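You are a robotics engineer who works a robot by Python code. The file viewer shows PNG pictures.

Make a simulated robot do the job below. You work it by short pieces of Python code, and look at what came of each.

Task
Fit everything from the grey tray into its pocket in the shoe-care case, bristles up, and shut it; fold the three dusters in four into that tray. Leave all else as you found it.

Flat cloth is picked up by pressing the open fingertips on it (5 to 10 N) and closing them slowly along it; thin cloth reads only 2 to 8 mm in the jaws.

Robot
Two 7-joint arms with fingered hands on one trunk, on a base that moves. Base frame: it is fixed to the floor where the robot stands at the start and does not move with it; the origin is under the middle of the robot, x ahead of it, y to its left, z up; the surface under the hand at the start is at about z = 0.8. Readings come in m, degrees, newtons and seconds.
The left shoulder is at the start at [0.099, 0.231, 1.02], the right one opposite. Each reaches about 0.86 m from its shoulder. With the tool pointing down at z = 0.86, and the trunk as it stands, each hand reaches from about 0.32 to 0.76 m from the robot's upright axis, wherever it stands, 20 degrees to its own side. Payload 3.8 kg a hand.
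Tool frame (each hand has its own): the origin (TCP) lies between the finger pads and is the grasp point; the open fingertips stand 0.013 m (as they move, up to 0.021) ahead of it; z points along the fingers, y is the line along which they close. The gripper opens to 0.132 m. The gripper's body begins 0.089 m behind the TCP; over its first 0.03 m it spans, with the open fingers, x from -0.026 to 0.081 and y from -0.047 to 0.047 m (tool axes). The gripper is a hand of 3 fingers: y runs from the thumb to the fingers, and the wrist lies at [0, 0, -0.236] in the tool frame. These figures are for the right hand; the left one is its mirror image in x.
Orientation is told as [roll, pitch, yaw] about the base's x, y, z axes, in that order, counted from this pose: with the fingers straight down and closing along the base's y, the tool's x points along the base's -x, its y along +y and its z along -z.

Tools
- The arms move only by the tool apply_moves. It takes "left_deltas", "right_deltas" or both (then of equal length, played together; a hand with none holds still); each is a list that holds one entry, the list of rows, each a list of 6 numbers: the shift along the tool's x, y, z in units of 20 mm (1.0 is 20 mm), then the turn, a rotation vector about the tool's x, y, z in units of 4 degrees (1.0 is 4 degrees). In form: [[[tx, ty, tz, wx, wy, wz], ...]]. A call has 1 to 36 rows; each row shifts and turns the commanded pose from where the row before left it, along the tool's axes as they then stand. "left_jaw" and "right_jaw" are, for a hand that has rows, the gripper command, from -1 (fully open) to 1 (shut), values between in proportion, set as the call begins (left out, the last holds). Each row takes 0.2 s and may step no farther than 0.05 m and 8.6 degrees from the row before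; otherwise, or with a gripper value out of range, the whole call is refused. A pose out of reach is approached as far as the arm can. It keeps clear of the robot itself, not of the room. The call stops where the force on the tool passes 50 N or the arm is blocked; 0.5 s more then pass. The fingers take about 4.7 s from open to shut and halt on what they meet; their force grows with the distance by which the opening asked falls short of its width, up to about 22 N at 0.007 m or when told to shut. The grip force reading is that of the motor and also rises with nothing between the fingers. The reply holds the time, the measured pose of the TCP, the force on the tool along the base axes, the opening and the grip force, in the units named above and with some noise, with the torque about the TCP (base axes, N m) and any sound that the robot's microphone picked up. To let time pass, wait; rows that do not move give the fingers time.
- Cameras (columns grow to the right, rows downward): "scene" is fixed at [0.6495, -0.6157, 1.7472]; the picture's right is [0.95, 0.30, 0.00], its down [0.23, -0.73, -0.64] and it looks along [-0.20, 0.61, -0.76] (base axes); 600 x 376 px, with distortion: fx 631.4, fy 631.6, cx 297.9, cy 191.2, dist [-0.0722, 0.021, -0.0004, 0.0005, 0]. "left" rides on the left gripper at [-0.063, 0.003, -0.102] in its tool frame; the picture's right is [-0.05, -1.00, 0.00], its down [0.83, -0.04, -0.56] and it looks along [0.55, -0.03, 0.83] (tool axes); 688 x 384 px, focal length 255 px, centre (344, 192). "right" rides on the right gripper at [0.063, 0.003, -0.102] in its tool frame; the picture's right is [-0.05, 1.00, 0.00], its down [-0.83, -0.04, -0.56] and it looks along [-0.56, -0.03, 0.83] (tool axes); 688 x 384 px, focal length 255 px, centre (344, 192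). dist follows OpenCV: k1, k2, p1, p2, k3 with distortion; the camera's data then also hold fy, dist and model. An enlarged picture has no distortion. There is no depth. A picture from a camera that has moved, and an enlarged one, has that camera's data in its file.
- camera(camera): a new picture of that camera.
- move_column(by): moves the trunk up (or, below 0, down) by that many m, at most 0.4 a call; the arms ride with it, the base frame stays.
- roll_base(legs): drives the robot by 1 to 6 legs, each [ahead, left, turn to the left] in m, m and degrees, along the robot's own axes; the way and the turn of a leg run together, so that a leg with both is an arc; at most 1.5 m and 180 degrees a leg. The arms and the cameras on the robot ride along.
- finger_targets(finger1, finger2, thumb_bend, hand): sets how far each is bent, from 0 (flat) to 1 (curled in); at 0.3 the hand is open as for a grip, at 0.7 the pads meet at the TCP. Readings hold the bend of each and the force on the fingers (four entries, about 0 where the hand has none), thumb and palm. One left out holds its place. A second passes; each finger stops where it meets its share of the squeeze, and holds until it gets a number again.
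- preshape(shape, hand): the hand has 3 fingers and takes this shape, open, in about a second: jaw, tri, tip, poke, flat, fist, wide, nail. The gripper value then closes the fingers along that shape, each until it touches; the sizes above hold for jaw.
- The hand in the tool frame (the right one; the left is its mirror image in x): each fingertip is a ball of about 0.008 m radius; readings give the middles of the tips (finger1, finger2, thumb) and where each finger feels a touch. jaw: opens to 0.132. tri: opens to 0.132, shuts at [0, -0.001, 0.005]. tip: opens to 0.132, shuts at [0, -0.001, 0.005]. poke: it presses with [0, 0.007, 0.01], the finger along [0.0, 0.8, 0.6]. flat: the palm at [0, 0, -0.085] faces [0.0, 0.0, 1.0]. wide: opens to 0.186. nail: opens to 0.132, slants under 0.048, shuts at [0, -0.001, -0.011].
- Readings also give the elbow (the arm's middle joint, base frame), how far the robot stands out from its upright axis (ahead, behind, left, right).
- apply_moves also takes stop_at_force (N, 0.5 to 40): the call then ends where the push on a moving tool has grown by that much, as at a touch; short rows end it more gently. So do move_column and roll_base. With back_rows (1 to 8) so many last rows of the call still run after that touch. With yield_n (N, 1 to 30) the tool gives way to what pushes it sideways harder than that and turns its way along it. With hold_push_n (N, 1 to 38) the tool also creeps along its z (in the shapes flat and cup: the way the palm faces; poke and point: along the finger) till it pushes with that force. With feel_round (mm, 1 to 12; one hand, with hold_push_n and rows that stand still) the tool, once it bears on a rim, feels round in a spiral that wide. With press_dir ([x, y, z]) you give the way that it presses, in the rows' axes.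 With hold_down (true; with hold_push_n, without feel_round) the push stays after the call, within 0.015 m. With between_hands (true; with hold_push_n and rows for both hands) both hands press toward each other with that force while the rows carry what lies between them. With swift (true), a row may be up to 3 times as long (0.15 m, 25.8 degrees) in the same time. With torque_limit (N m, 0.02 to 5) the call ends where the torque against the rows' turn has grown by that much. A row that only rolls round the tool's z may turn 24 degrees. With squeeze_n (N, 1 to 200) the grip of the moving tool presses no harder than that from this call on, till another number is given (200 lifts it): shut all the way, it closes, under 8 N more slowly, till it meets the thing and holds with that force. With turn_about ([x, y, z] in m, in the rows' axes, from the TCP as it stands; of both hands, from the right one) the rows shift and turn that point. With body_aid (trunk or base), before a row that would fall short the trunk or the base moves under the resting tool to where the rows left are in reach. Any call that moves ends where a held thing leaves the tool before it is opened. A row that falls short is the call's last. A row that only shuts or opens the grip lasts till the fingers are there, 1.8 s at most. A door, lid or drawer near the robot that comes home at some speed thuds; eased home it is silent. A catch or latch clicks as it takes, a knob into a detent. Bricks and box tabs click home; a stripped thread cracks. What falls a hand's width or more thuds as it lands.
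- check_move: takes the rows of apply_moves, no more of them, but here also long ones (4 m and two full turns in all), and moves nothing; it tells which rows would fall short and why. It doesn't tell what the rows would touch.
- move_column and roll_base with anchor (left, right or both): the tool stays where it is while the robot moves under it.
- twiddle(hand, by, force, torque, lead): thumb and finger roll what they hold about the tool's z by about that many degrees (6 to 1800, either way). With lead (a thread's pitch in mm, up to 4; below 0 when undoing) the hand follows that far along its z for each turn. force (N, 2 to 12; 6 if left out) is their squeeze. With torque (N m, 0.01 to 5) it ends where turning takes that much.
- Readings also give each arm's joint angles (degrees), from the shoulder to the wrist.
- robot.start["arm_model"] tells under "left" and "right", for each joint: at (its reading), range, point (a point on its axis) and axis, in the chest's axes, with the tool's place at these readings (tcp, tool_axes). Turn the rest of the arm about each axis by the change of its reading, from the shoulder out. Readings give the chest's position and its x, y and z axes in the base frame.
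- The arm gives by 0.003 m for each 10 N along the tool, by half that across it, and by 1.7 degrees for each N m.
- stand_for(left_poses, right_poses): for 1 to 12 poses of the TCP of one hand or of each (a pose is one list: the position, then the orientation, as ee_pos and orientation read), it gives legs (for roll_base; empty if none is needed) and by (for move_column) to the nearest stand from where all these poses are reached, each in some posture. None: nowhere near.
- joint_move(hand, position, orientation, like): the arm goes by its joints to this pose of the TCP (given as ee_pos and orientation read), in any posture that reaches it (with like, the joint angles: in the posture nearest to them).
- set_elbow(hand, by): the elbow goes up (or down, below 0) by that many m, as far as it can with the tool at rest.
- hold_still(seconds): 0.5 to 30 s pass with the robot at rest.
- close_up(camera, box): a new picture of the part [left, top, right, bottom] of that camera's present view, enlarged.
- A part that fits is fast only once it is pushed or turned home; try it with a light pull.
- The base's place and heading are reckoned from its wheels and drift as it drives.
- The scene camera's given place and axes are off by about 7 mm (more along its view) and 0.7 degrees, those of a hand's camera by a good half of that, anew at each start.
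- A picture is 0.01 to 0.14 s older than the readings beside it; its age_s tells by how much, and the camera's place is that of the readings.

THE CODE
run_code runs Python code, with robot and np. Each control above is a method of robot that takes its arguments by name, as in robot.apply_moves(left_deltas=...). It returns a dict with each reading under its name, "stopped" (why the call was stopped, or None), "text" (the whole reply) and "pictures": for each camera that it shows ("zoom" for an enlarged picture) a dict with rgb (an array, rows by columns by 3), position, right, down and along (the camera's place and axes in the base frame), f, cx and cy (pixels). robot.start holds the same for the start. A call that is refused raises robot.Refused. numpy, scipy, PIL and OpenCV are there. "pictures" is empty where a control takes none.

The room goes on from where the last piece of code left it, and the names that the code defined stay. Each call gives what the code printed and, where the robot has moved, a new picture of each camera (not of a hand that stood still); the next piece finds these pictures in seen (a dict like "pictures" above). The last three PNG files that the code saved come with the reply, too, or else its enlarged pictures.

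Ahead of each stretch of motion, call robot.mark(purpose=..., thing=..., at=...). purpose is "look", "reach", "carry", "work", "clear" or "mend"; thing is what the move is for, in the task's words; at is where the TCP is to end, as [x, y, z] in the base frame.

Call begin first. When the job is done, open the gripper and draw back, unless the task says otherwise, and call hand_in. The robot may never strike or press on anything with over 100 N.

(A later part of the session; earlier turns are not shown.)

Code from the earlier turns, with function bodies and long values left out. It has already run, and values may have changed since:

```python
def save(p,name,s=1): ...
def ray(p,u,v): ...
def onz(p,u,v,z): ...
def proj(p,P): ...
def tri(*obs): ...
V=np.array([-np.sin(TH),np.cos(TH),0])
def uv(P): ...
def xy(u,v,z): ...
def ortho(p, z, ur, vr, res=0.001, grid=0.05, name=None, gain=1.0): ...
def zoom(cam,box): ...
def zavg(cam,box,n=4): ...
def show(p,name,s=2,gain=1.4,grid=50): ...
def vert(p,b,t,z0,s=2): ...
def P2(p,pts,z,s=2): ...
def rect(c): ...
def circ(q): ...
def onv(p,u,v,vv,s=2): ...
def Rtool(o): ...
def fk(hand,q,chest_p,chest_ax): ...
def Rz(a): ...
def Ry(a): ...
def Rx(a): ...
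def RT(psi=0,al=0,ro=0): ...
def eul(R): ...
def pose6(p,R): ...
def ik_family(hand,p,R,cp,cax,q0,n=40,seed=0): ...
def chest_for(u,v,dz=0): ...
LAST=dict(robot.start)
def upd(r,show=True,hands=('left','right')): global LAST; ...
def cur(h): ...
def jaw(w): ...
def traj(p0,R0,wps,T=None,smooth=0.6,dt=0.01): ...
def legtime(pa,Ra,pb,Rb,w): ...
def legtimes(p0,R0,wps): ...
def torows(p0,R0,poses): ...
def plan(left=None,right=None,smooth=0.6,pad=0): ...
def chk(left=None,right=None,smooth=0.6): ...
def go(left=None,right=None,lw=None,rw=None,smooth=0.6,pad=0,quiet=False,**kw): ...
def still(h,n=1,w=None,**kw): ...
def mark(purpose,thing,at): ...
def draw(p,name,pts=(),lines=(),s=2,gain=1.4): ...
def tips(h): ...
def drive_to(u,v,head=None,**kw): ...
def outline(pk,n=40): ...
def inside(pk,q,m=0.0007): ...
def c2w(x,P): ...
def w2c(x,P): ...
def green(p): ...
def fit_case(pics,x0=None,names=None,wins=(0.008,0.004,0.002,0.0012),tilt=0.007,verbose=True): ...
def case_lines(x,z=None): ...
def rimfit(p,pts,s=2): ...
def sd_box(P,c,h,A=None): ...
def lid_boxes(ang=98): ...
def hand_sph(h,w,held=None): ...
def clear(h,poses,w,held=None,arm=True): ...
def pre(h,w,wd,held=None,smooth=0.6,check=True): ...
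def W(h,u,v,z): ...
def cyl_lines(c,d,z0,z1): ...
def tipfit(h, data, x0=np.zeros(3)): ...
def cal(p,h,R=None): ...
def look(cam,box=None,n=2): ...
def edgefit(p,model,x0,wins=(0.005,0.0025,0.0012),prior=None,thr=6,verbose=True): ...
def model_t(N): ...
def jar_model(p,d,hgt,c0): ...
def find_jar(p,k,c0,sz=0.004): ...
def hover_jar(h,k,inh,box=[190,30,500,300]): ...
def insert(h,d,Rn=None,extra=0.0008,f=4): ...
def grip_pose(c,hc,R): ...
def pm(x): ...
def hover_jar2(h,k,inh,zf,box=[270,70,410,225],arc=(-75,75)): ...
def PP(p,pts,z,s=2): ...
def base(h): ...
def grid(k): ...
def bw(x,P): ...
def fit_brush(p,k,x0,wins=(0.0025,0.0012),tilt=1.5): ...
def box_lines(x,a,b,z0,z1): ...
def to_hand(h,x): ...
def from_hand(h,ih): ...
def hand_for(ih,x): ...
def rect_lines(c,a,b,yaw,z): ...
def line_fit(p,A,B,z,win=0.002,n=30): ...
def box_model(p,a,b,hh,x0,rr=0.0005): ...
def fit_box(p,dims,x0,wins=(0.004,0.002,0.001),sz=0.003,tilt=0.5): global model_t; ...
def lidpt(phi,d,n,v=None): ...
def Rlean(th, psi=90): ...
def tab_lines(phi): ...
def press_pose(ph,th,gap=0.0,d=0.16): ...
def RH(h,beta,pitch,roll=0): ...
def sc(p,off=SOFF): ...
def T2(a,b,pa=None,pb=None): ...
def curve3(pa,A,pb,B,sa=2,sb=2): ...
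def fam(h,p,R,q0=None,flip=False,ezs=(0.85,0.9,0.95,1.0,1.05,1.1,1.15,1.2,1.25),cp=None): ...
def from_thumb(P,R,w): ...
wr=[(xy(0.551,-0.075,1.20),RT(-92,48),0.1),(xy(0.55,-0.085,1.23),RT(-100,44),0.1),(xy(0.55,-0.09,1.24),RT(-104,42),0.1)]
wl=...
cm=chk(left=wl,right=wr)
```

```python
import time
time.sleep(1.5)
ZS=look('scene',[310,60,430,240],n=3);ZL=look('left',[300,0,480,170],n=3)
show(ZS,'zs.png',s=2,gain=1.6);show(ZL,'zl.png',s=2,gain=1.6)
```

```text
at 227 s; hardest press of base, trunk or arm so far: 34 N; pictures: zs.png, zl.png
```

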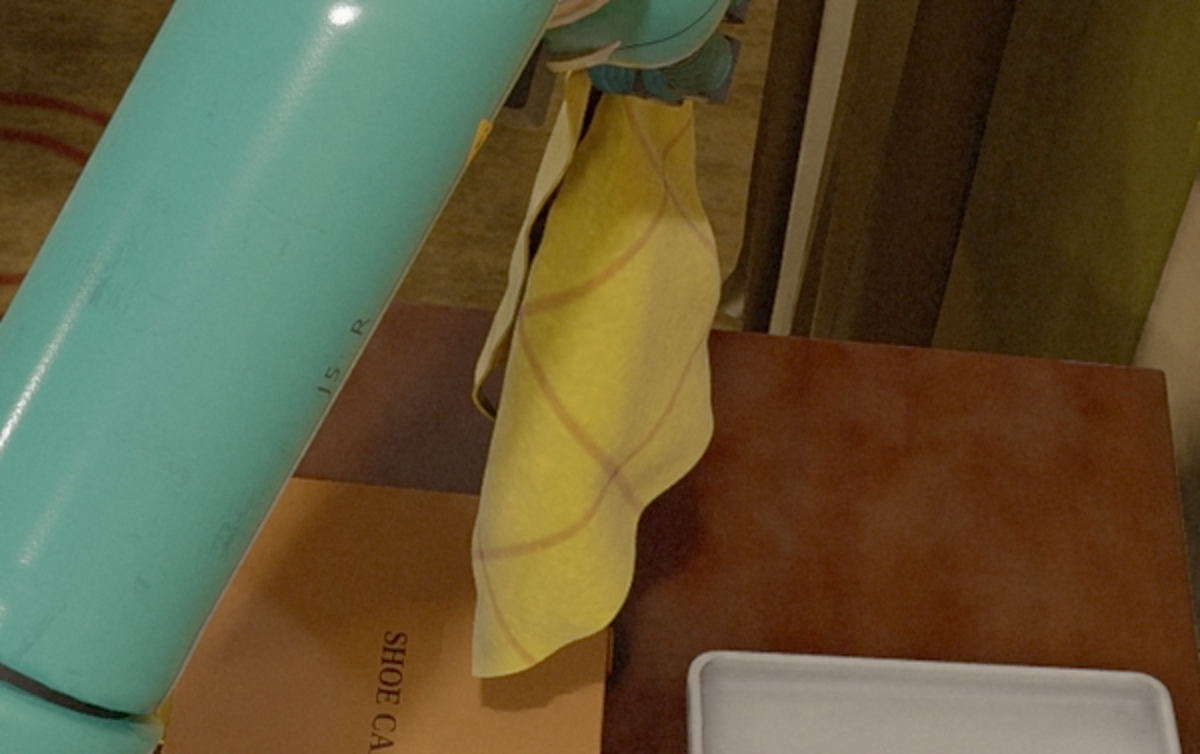

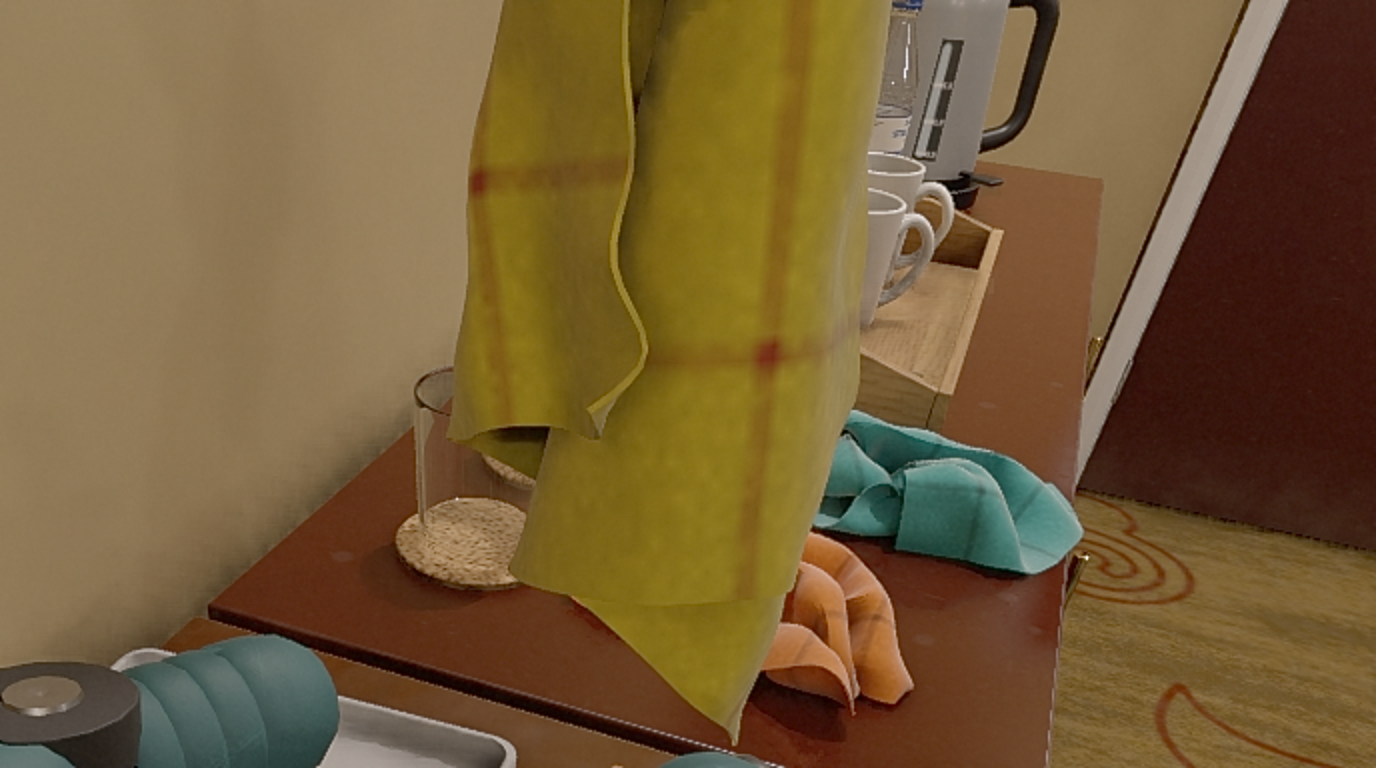

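```python
ZR=look('right',[290,100,400,250],n=3);show(ZR,'zr.png',s=2,gain=1.5)
L1=look('left');R1=look('right')
S2=sc(ZS)
for n,a,b in [('bottom',(473,677),(735,745)),]:
    X,e=tri((S2,a[0]/2,a[1]/2),(ZL,b[0]/2,b[1]/2));print(n,uv(X),e)
for b in ((590,410),(600,438),(510,570),(448,437),(768,352),(480,182)):
    o,d=ray(ZL,b[0]/2,b[1]/2)
    Ps=[o+d*(v_-uv(o)[1])/(d@V) for v_ in (0.0,-0.03,-0.06,-0.09)]
    print(b,[np.round(uv(P),3).tolist() for P in Ps],[np.round(proj(ZR,P)*2).tolist() for P in Ps])
```

```text
bottom [ 0.5245 -0.1086  0.9433] [0.0027, 0.0027]
(590, 410) [[0.555, -0.0, 1.082], [0.564, -0.03, 1.069], [0.573, -0.06, 1.057], [0.581, -0.09, 1.044]] [[601.0, 154.0], [679.0, 287.0], [754.0, 412.0], [824.0, 531.0]]
(600, 438) [[0.553, 0.0, 1.077], [0.561, -0.03, 1.064], [0.57, -0.06, 1.051], [0.578, -0.09, 1.038]] [[592.0, 165.0], [669.0, 297.0], [741.0, 421.0], [809.0, 538.0]]
(510, 570) [[0.568, 0.0, 1.048], [0.578, -0.03, 1.03], [0.589, -0.06, 1.012], [0.599, -0.09, 0.994]] [[663.0, 194.0], [739.0, 315.0], [810.0, 427.0], [875.0, 531.0]]
(448, 437) [[0.582, 0.0, 1.072], [0.594, -0.03, 1.057], [0.607, -0.06, 1.043], [0.62, -0.09, 1.029]] [[716.0, 139.0], [806.0, 265.0], [890.0, 383.0], [969.0, 494.0]]
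(768, 352) [[0.528, 0.0, 1.097], [0.532, -0.03, 1.086], [0.536, -0.06, 1.076], [0.541, -0.09, 1.066]] [[465.0, 164.0], [531.0, 306.0], [593.0, 443.0], [654.0, 574.0]]
(480, 182) [[0.578, -0.0, 1.113], [0.59, -0.03, 1.106], [0.602, -0.06, 1.098], [0.614, -0.09, 1.091]] [[694.0, 60.0], [797.0, 197.0], [898.0, 331.0], [996.0, 462.0]]
at 227 s; hardest press of base, trunk or arm so far: 34 N; pictures: zr.png
```

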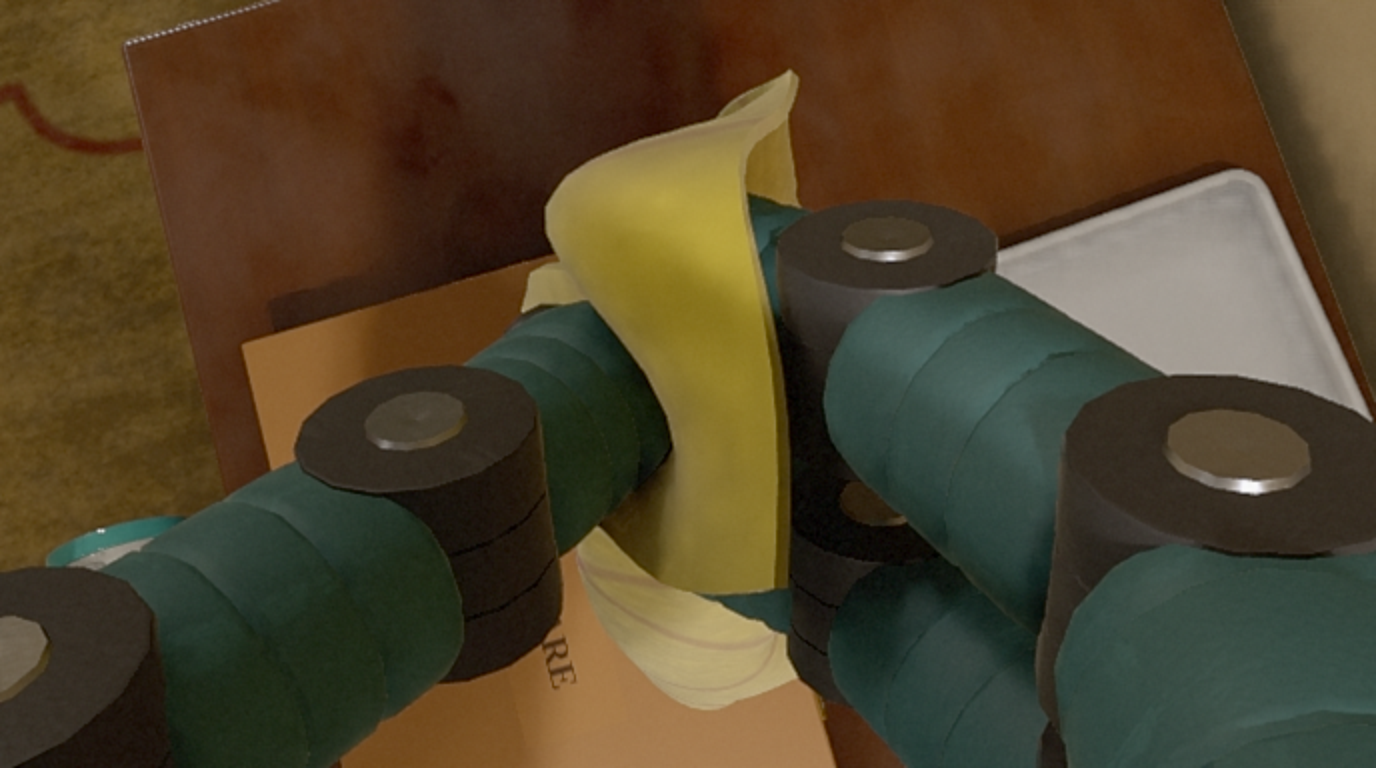

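```python
wr=[(xy(0.545,-0.055,1.24),RT(-158,42),0.1,25)]
cm=chk(right=wr)
fam('right',wr[0][0],wr[0][1],ezs=(1.15,1.2,1.25,1.3))
if 'every row' in cm['text']:
    mark('carry','yellow duster',wr[0][0])
    r=go(right=wr,pad=3)
    time.sleep(1.0)
    S=look('scene');L2=look('left');R2=look('right');show(S,'s.png');show(L2,'l.png');show(R2,'r.png')
```

```text
14 rows: every row is in reach
right fingertips at the last pose, as now bent (base frame): [[0.56, 0.048, 1.242], [0.543, 0.039, 1.228], [0.546, 0.05, 1.236]]
    [ 150   44  -41   84   81 -113  140] [ 0.4  -0.32  1.2 ]
    [165  54 -68  85  99 -95 140] [ 0.35 -0.36  1.25]
t=230.1 stopped=None
  right uv [ 0.5448 -0.0553  1.2395] ro/al/psi [  -0.1   42.  -157.9] F [-0.1, 0.0, -0.5] w 0.0 gf 14.9 ff [0.2, 0.1, 0.0, 0.0, 0.0, 0.1] elb [ 0.359 -0.356  1.244] q [163  53 -65  85  97 -97 141]
  TEXT: right joints allow a turn about the tool's z of: [30.0, -310.0] | hardest press of base, trunk or arm so far: 34 N | stops so far: 1
at 232 s; hardest press of base, trunk or arm so far: 34 N; pictures: scene, right, s.png, l.png, r.png
```

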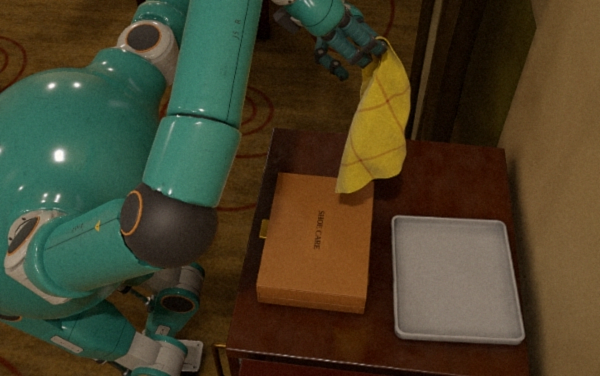

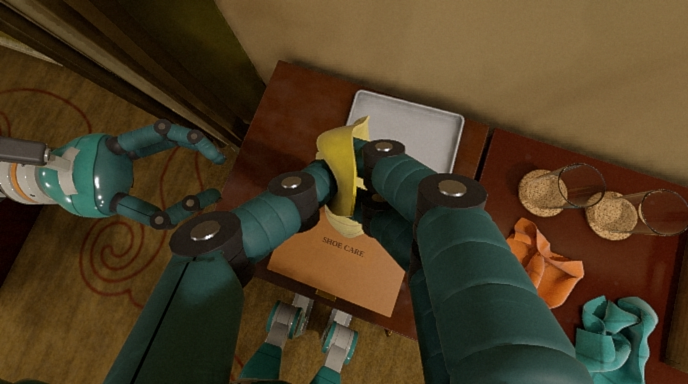

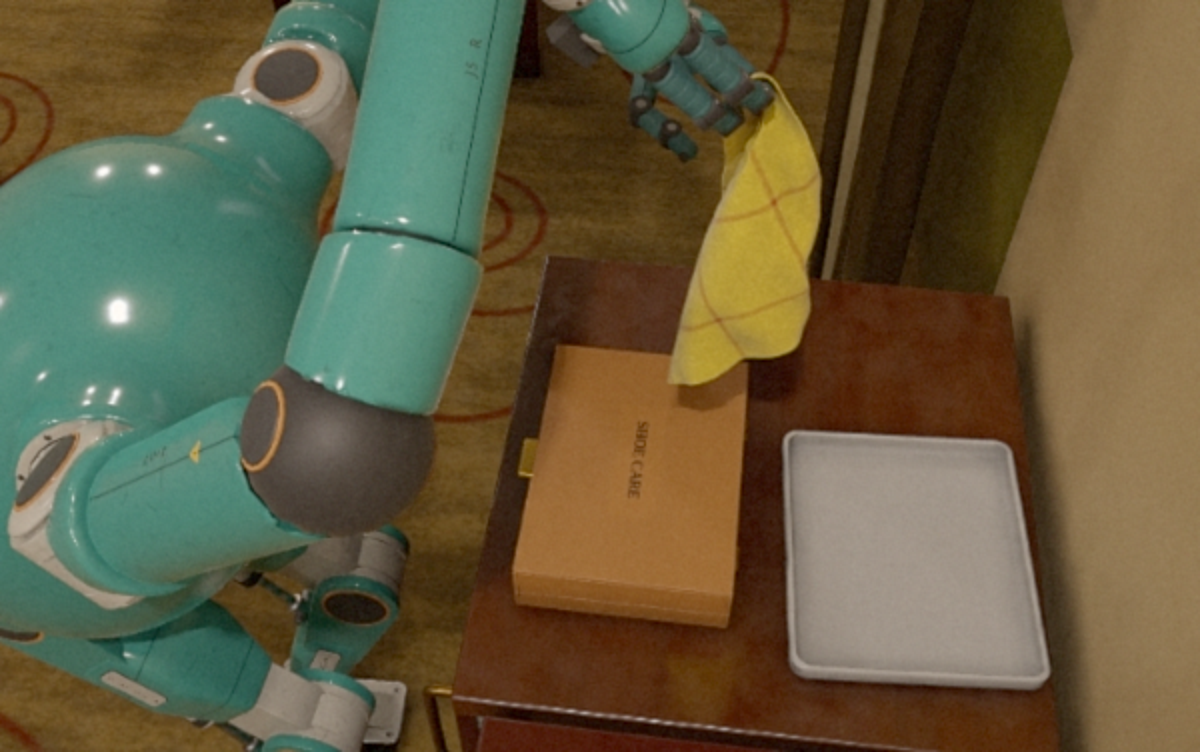

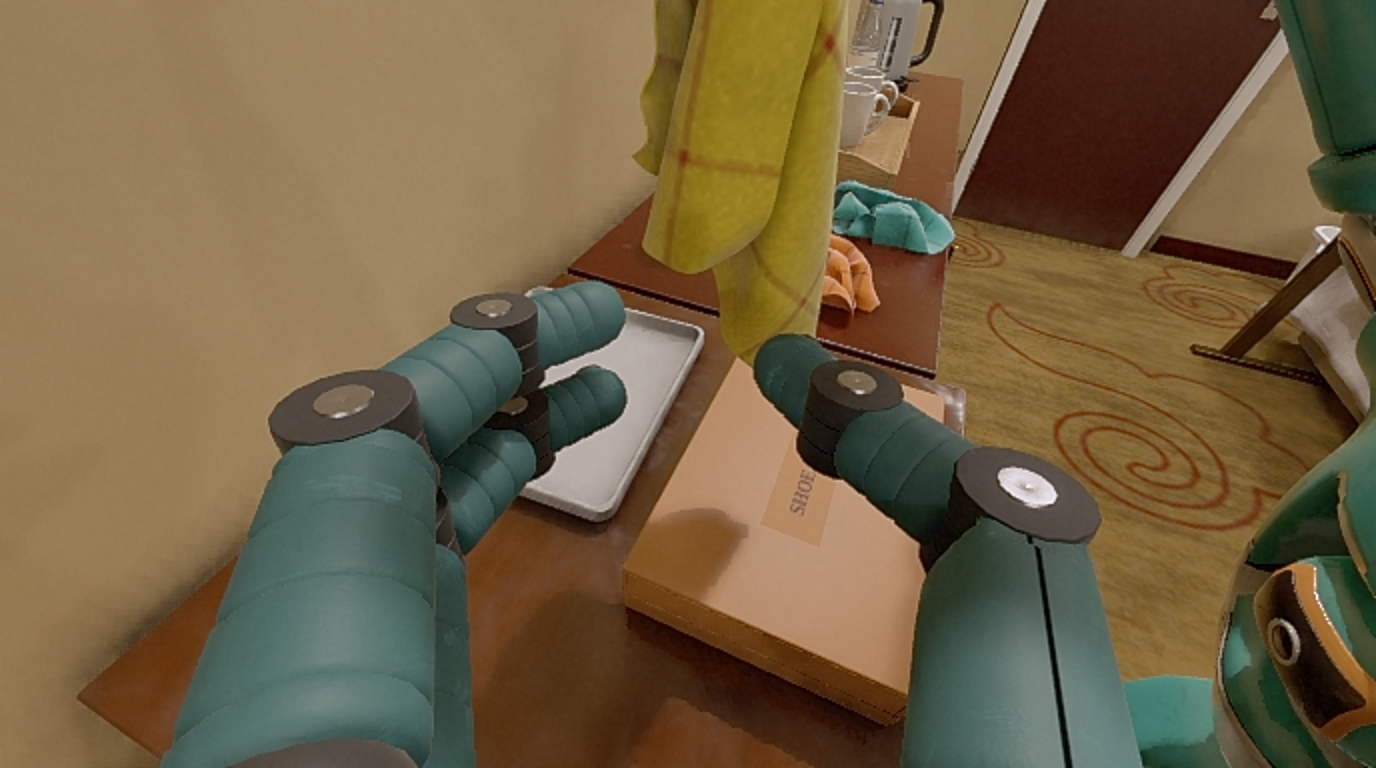

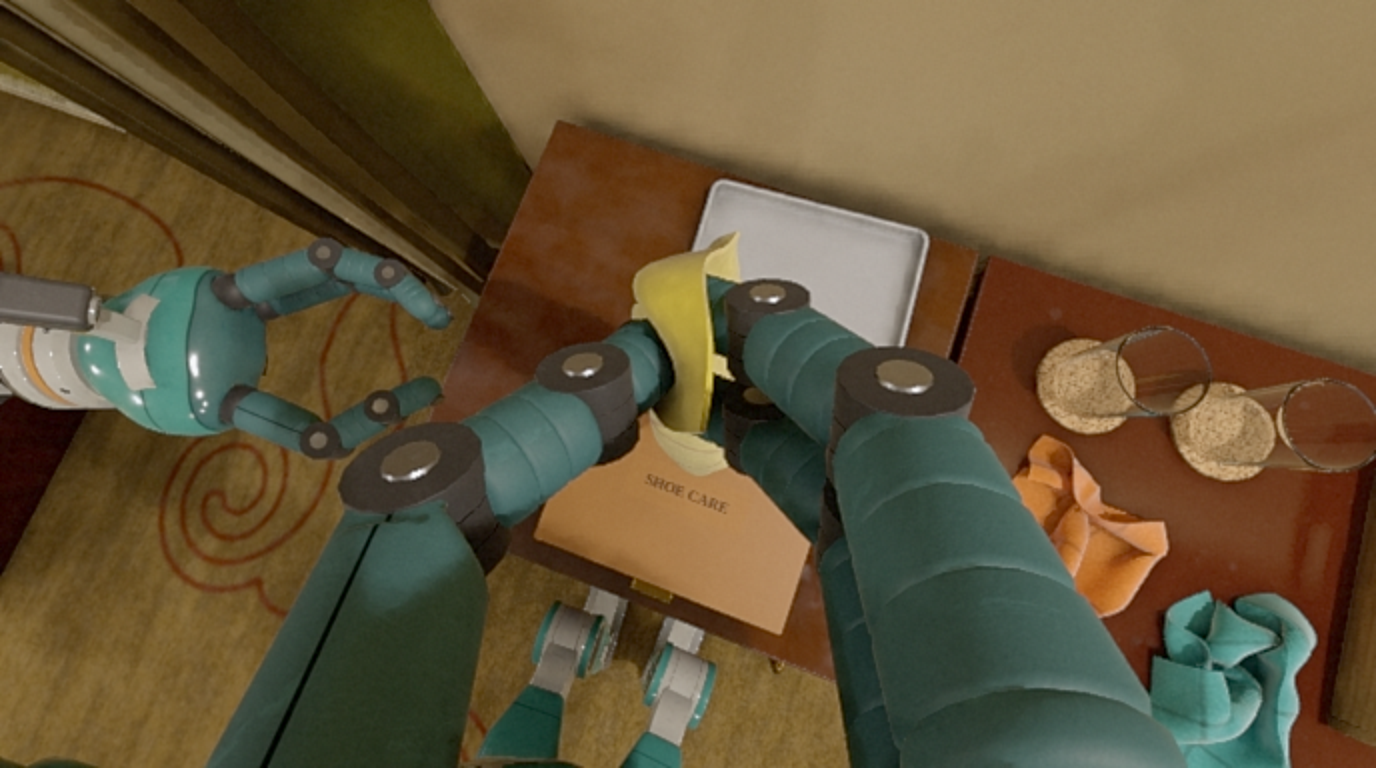

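```python
ZL2=look('left',[280,0,460,170],n=3);show(ZL2,'zl.png',s=2,gain=1.6)
ZS2=look('scene',[320,20,430,200],n=3);show(ZS2,'zs.png',s=2,gain=1.6)
def moved(p,p0,p1,ang):
    Rm=Rz(ang);q=dict(p);q['position']=Rm@(np.array(p['position'])-p0)+p1
    for k in ('right','down','along'): q[k]=Rm@np.array(p[k])
    return q
pr=cur('right')[0]
LOFF=xy(0.0045,0,0.004)  # left-arm frame minus right-arm frame
ZLm=moved(ZL,xy(0.5502,-0.0903,1.2405)+LOFF,pr+LOFF,-53.8)
for b in ((590,410),(600,438),(645,350),(612,255),(630,160),(448,437),(480,182),(768,352),(510,570)):
    o,d=ray(ZLm,b[0]/2,b[1]/2)
    Ps=[o+d*t for t in (0.24,0.27,0.30,0.33,0.36)]
    print(b,[np.round(uv(P),3).tolist() for P in Ps[::2]],[np.round(proj(ZL2,P)*2).tolist() for P in Ps])
```

```text
(590, 410) [[0.607, -0.022, 1.071], [0.573, -0.066, 1.049], [0.539, -0.11, 1.026]] [[466.0, 372.0], [582.0, 405.0], [682.0, 434.0], [770.0, 460.0], [846.0, 482.0]]
(600, 438) [[0.606, -0.019, 1.066], [0.572, -0.062, 1.043], [0.538, -0.106, 1.019]] [[463.0, 400.0], [579.0, 435.0], [679.0, 465.0], [766.0, 491.0], [842.0, 514.0]]
(645, 350) [[0.598, -0.02, 1.082], [0.561, -0.063, 1.062], [0.525, -0.106, 1.042]] [[504.0, 329.0], [628.0, 362.0], [735.0, 391.0], [829.0, 417.0], [912.0, 439.0]]
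(612, 255) [[0.602, -0.028, 1.096], [0.566, -0.074, 1.08], [0.531, -0.12, 1.064]] [[507.0, 231.0], [633.0, 261.0], [742.0, 286.0], [838.0, 309.0], [922.0, 329.0]]
(630, 160) [[0.598, -0.03, 1.111], [0.562, -0.077, 1.098], [0.526, -0.123, 1.086]] [[528.0, 142.0], [661.0, 169.0], [777.0, 193.0], [879.0, 213.0], [969.0, 232.0]]
(448, 437) [[0.631, -0.035, 1.065], [0.603, -0.082, 1.041], [0.575, -0.13, 1.017]] [[395.0, 359.0], [499.0, 390.0], [588.0, 416.0], [666.0, 439.0], [734.0, 458.0]]
(480, 182) [[0.621, -0.045, 1.106], [0.59, -0.094, 1.092], [0.559, -0.144, 1.078]] [[454.0, 140.0], [573.0, 165.0], [675.0, 186.0], [765.0, 205.0], [844.0, 221.0]]
(768, 352) [[0.581, -0.005, 1.084], [0.54, -0.045, 1.065], [0.5, -0.084, 1.045]] [[555.0, 360.0], [692.0, 397.0], [811.0, 430.0], [915.0, 459.0], [1008.0, 485.0]]
(510, 570) [[0.626, -0.019, 1.043], [0.596, -0.062, 1.013], [0.566, -0.105, 0.984]] [[387.0, 490.0], [489.0, 525.0], [577.0, 556.0], [654.0, 582.0], [721.0, 605.0]]
at 232 s; hardest press of base, trunk or arm so far: 34 N; pictures: zl.png, zs.png
```

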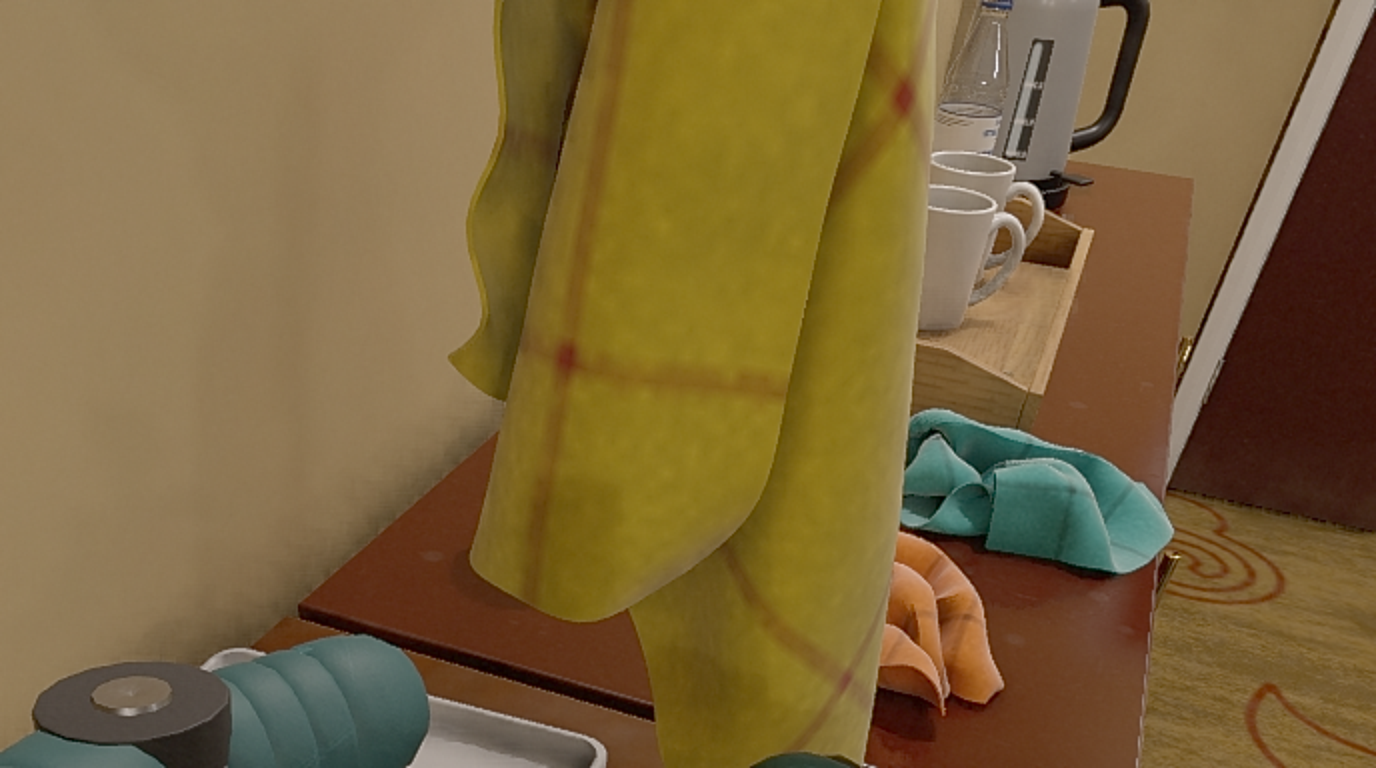

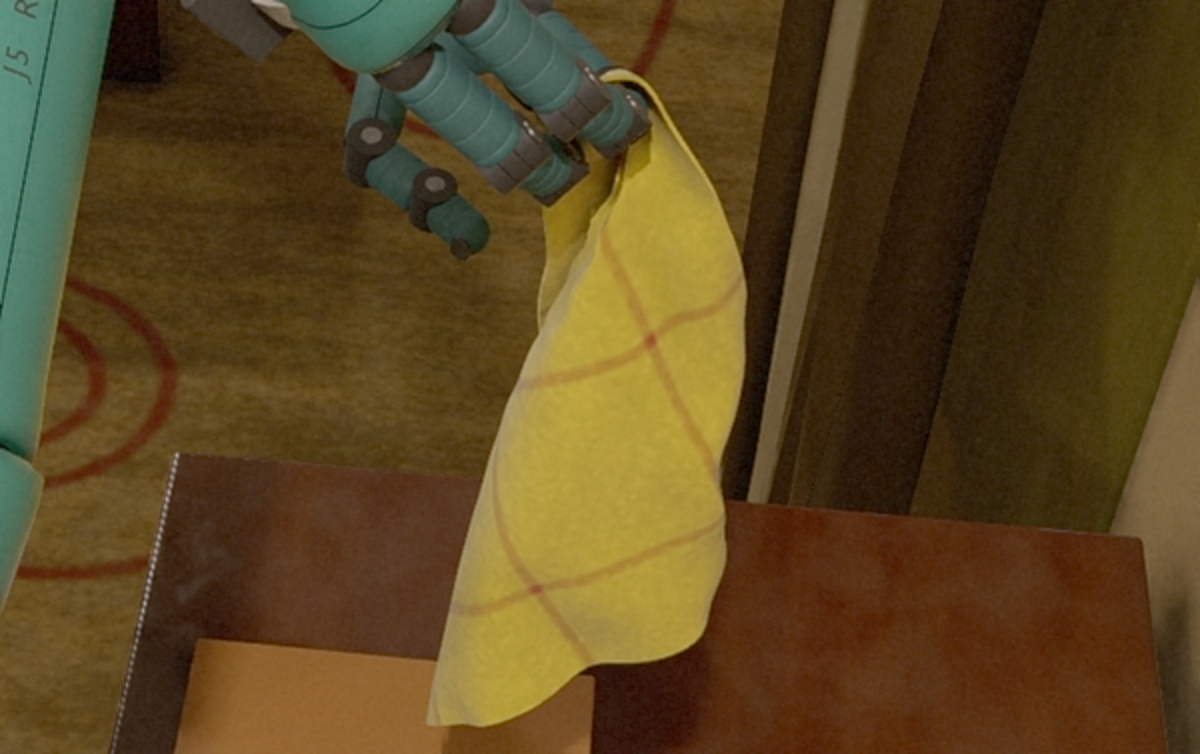

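```python
wr=[(xy(0.545,-0.085,1.24),RT(-136,42),0.1,20)]
wl=[(xy(0.592,0.015,1.09),RH('left',-85,5),0.08,20)]
cm=chk(left=wl,right=wr)
fam('left',wl[0][0],wl[0][1])
if 'every row' in cm['text']:
    mark('reach','yellow duster',xy(0.598,-0.05,1.088))
    r=go(left=wl,right=wr,lw=0.025,pad=3)
    time.sleep(1.0)
    L3=look('left');ZL3=look('left',[260,40,460,260],n=3);show(ZL3,'zl.png',gain=1.6);R2=look('right');show(R2,'r.png');ZS3=look('scene',[310,20,430,210],n=2);show(ZS3,'zs.png')
```

```text
11 rows: every row is in reach
left fingertips at the last pose, as now bent (base frame): [[0.603, 0.121, 1.102], [0.603, 0.123, 1.078], [0.557, 0.111, 1.09]]
right fingertips at the last pose, as now bent (base frame): [[0.563, 0.024, 1.243], [0.55, 0.009, 1.229], [0.55, 0.02, 1.237]]
    [  84   37    8   98  -77   80 -116] [0.41 0.3  0.86]
    [  84   52   -5   98  -63   65 -121] [0.39 0.37 0.9 ]
    [  87   65  -20   99  -47   53 -131] [0.38 0.41 0.95]
    [  95   75  -37   99  -30   46 -143] [0.36 0.43 1.  ]
    [ 109   81  -58  100  -11   42 -158] [0.35 0.44 1.05]
    [ 127   84  -83  100    6   42 -172] [0.34 0.43 1.09]
t=234.8 stopped=None
  left uv [0.5917 0.0149 1.0899] ro/al/psi [ -2.5 -85.  -82.7] F [-0.9, 0.4, 0.3] w 0.0236 gf 0.1 ff [0.1, 0.0, 0.1, 0.0, 0.1, 0.0] elb [0.346 0.438 1.059] q [ 112   82  -63  100   -8   42 -160]
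  right uv [ 0.5455 -0.0846  1.2407] ro/al/psi [  -0.4   41.7 -136.6] F [0.3, -0.2, -0.1] w 0.0 gf 14.7 ff [0.0, 0.0, 0.0, 0.1, 0.1, 0.0] elb [ 0.365 -0.403  1.213] q [156  61 -58  84 106 -93 116]
  TEXT: left joints allow a turn about the tool's z of: [50.0, -360.0] | right joints allow a turn about the tool's z of: [60.0, -290.0] | hardest press of base, trunk or arm so far: 34 N | stops so far: 1
at 235 s; hardest press of base, trunk or arm so far: 34 N; pictures: scene, right, left, zl.png, r.png, zs.png
```

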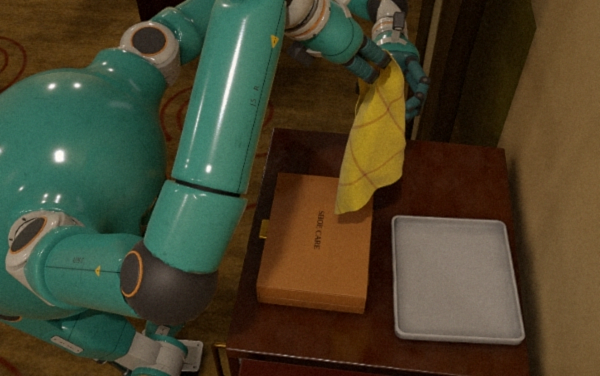

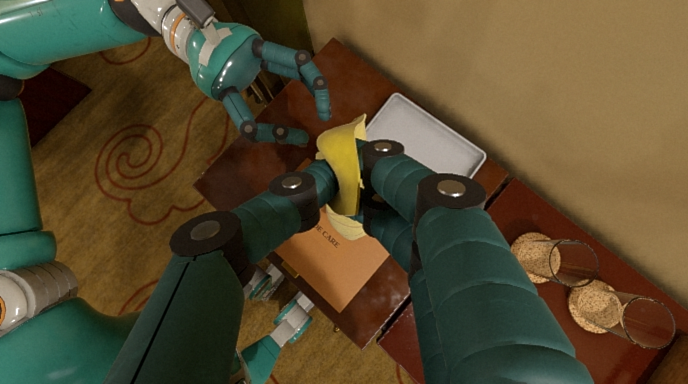

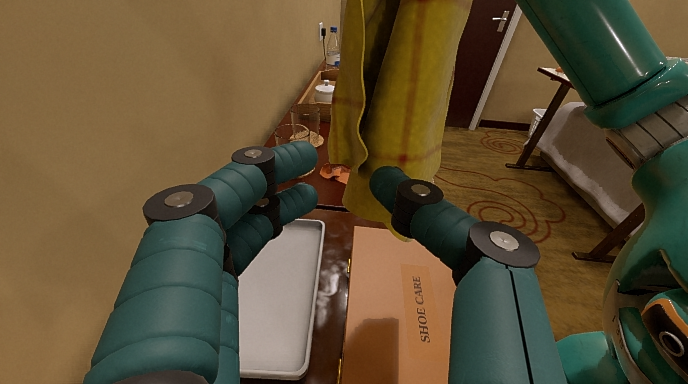

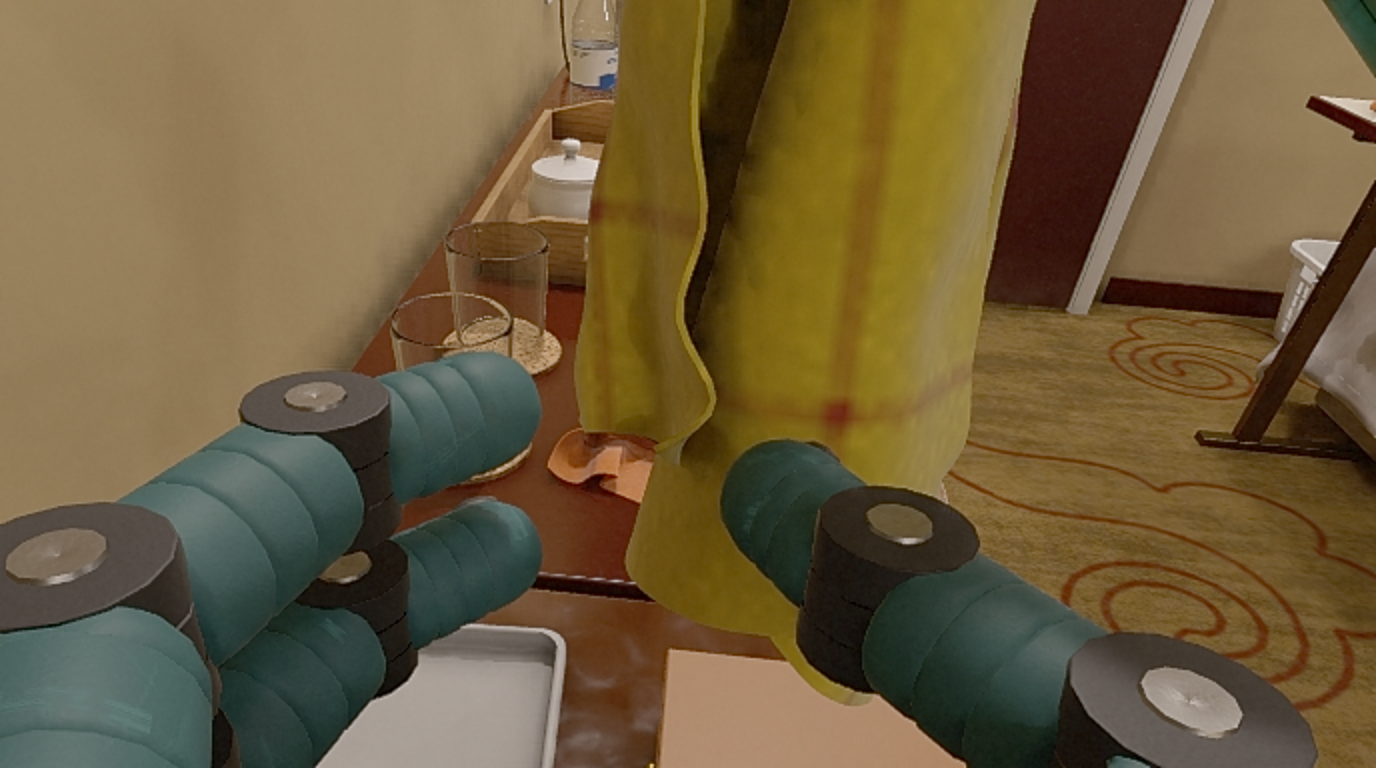

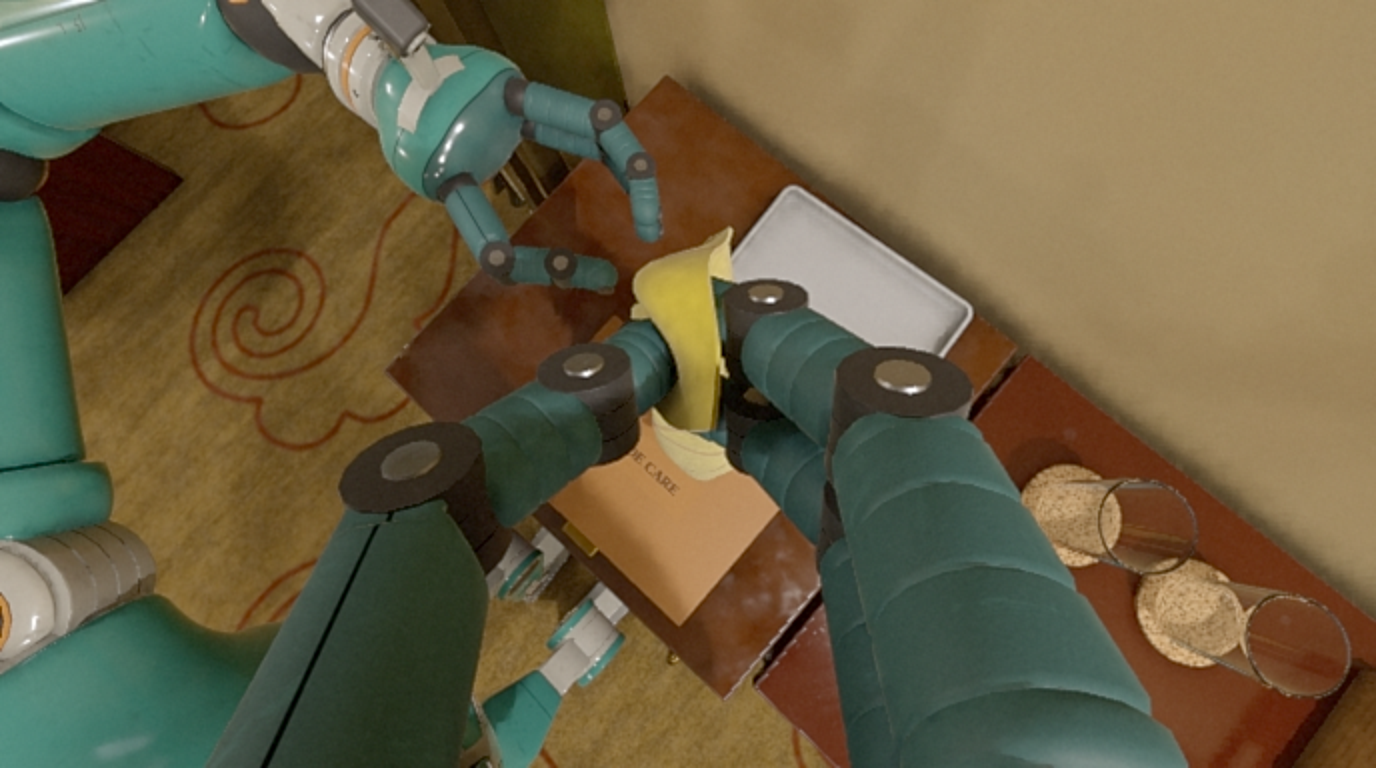

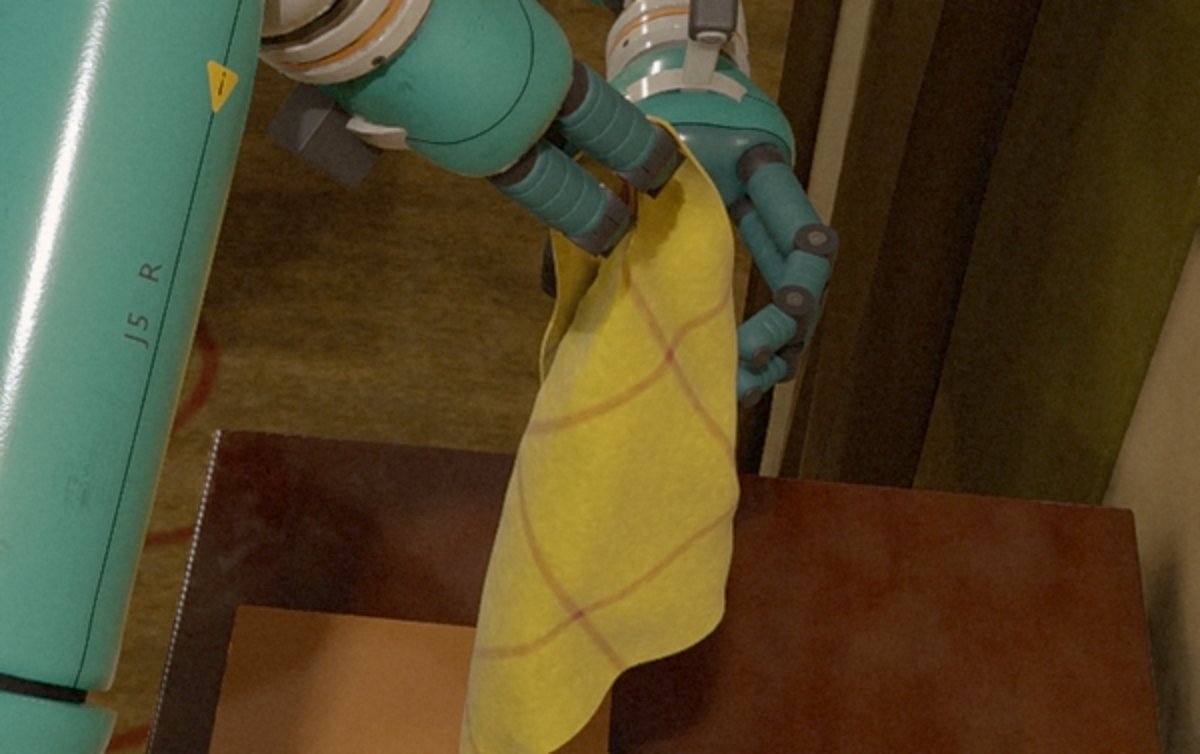

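```python
pr3=cur('right')[0]
A1=moved(ZL,xy(0.5502,-0.0903,1.2405)+LOFF,pr3+LOFF,-32.3);A2=moved(ZL2,xy(0.5448,-0.0553,1.2395)+LOFF,pr3+LOFF,21.5)
p,R=cur('left')
def TT(*obs):
    X,e=tri(*[(q,a/2,b/2) for q,a,b in obs]);return np.round(uv(X),4),e,np.round(R.T@(X-p),4)
print('tip',*TT((A1,590,410),(A2,448,358),(ZL3,657,447)))
print('bulge',*TT((A1,645,352),(A2,485,320),(ZL3,712,398)))
print('stripe end',*TT((A1,630,165),(A2,498,140),(ZL3,702,228)))
print('D cross',*TT((A1,768,352),(A2,567,357),(ZL3,838,413)))
print('B cross',*TT((A1,480,182),(ZL3,597,212)))
print('B stripe bottom',*TT((A1,505,428),(ZL3,605,432)))
print('D fold',*TT((A1,510,570),(ZL3,627,570)))
print(LAST['left_fingertips'])
```

```text
tip [ 0.5918 -0.0281  1.0747] [0.0016, 0.001, 0.0018] [ 0.0114 -0.0035  0.044 ]
bulge [ 0.5825 -0.0295  1.0846] [0.0012, 0.0006, 0.0013] [ 0.0015 -0.0129  0.0438]
stripe end [ 0.5873 -0.037   1.1123] [0.0012, 0.0005, 0.0015] [-0.0268 -0.0088  0.0493]
D cross [ 0.5598 -0.028   1.0849] [0.0006, 0.0004, 0.0004] [ 0.0017 -0.0354  0.0404]
B cross [ 0.6075 -0.075   1.1001] [0.0006, 0.0006] [-0.0181  0.0081  0.0897]
B stripe bottom [ 0.6024 -0.0595  1.057 ] [0.0003, 0.0003] [0.0263 0.0045 0.0777]
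D fold [ 0.5971 -0.0587  1.0207] [0.0029, 0.0029] [ 0.0625 -0.0006  0.0796]
[[-0.0116, 0.0202, 0.0051], [0.0117, 0.0207, 0.005], [-0.0002, -0.021, 0.0036]]
at 235 s; hardest press of base, trunk or arm so far: 34 N; pictures: none, as the robot has not moved
```

```python
pt=p+R@np.array([0.002,-0.005,0.062])
r=go(left=[(pt,R,0.05)],pad=2)
ZL4=look('left',[260,40,460,280],n=2);show(ZL4,'zl.png',gain=1.6);ZS3=look('scene',[310,20,430,210],n=2);show(ZS3,'zs.png')
```

```text
t=237.7 stopped=None
  left uv [ 0.5921 -0.0475  1.0828] ro/al/psi [ -2.8 -85.  -82.4] F [-1.1, 0.5, 0.5] w 0.0236 gf 0.1 ff [0.1, 0.1, 0.0, 0.1, 0.1, 0.1] elb [0.38  0.408 1.045] q [ 112   74  -60  101  -18   34 -153]
  TEXT: left joints allow a turn about the tool's z of: [50.0, -360.0] | hardest press of base, trunk or arm so far: 34 N | stops so far: 1
at 239 s; hardest press of base, trunk or arm so far: 34 N; pictures: scene, left, zl.png, zs.png
```

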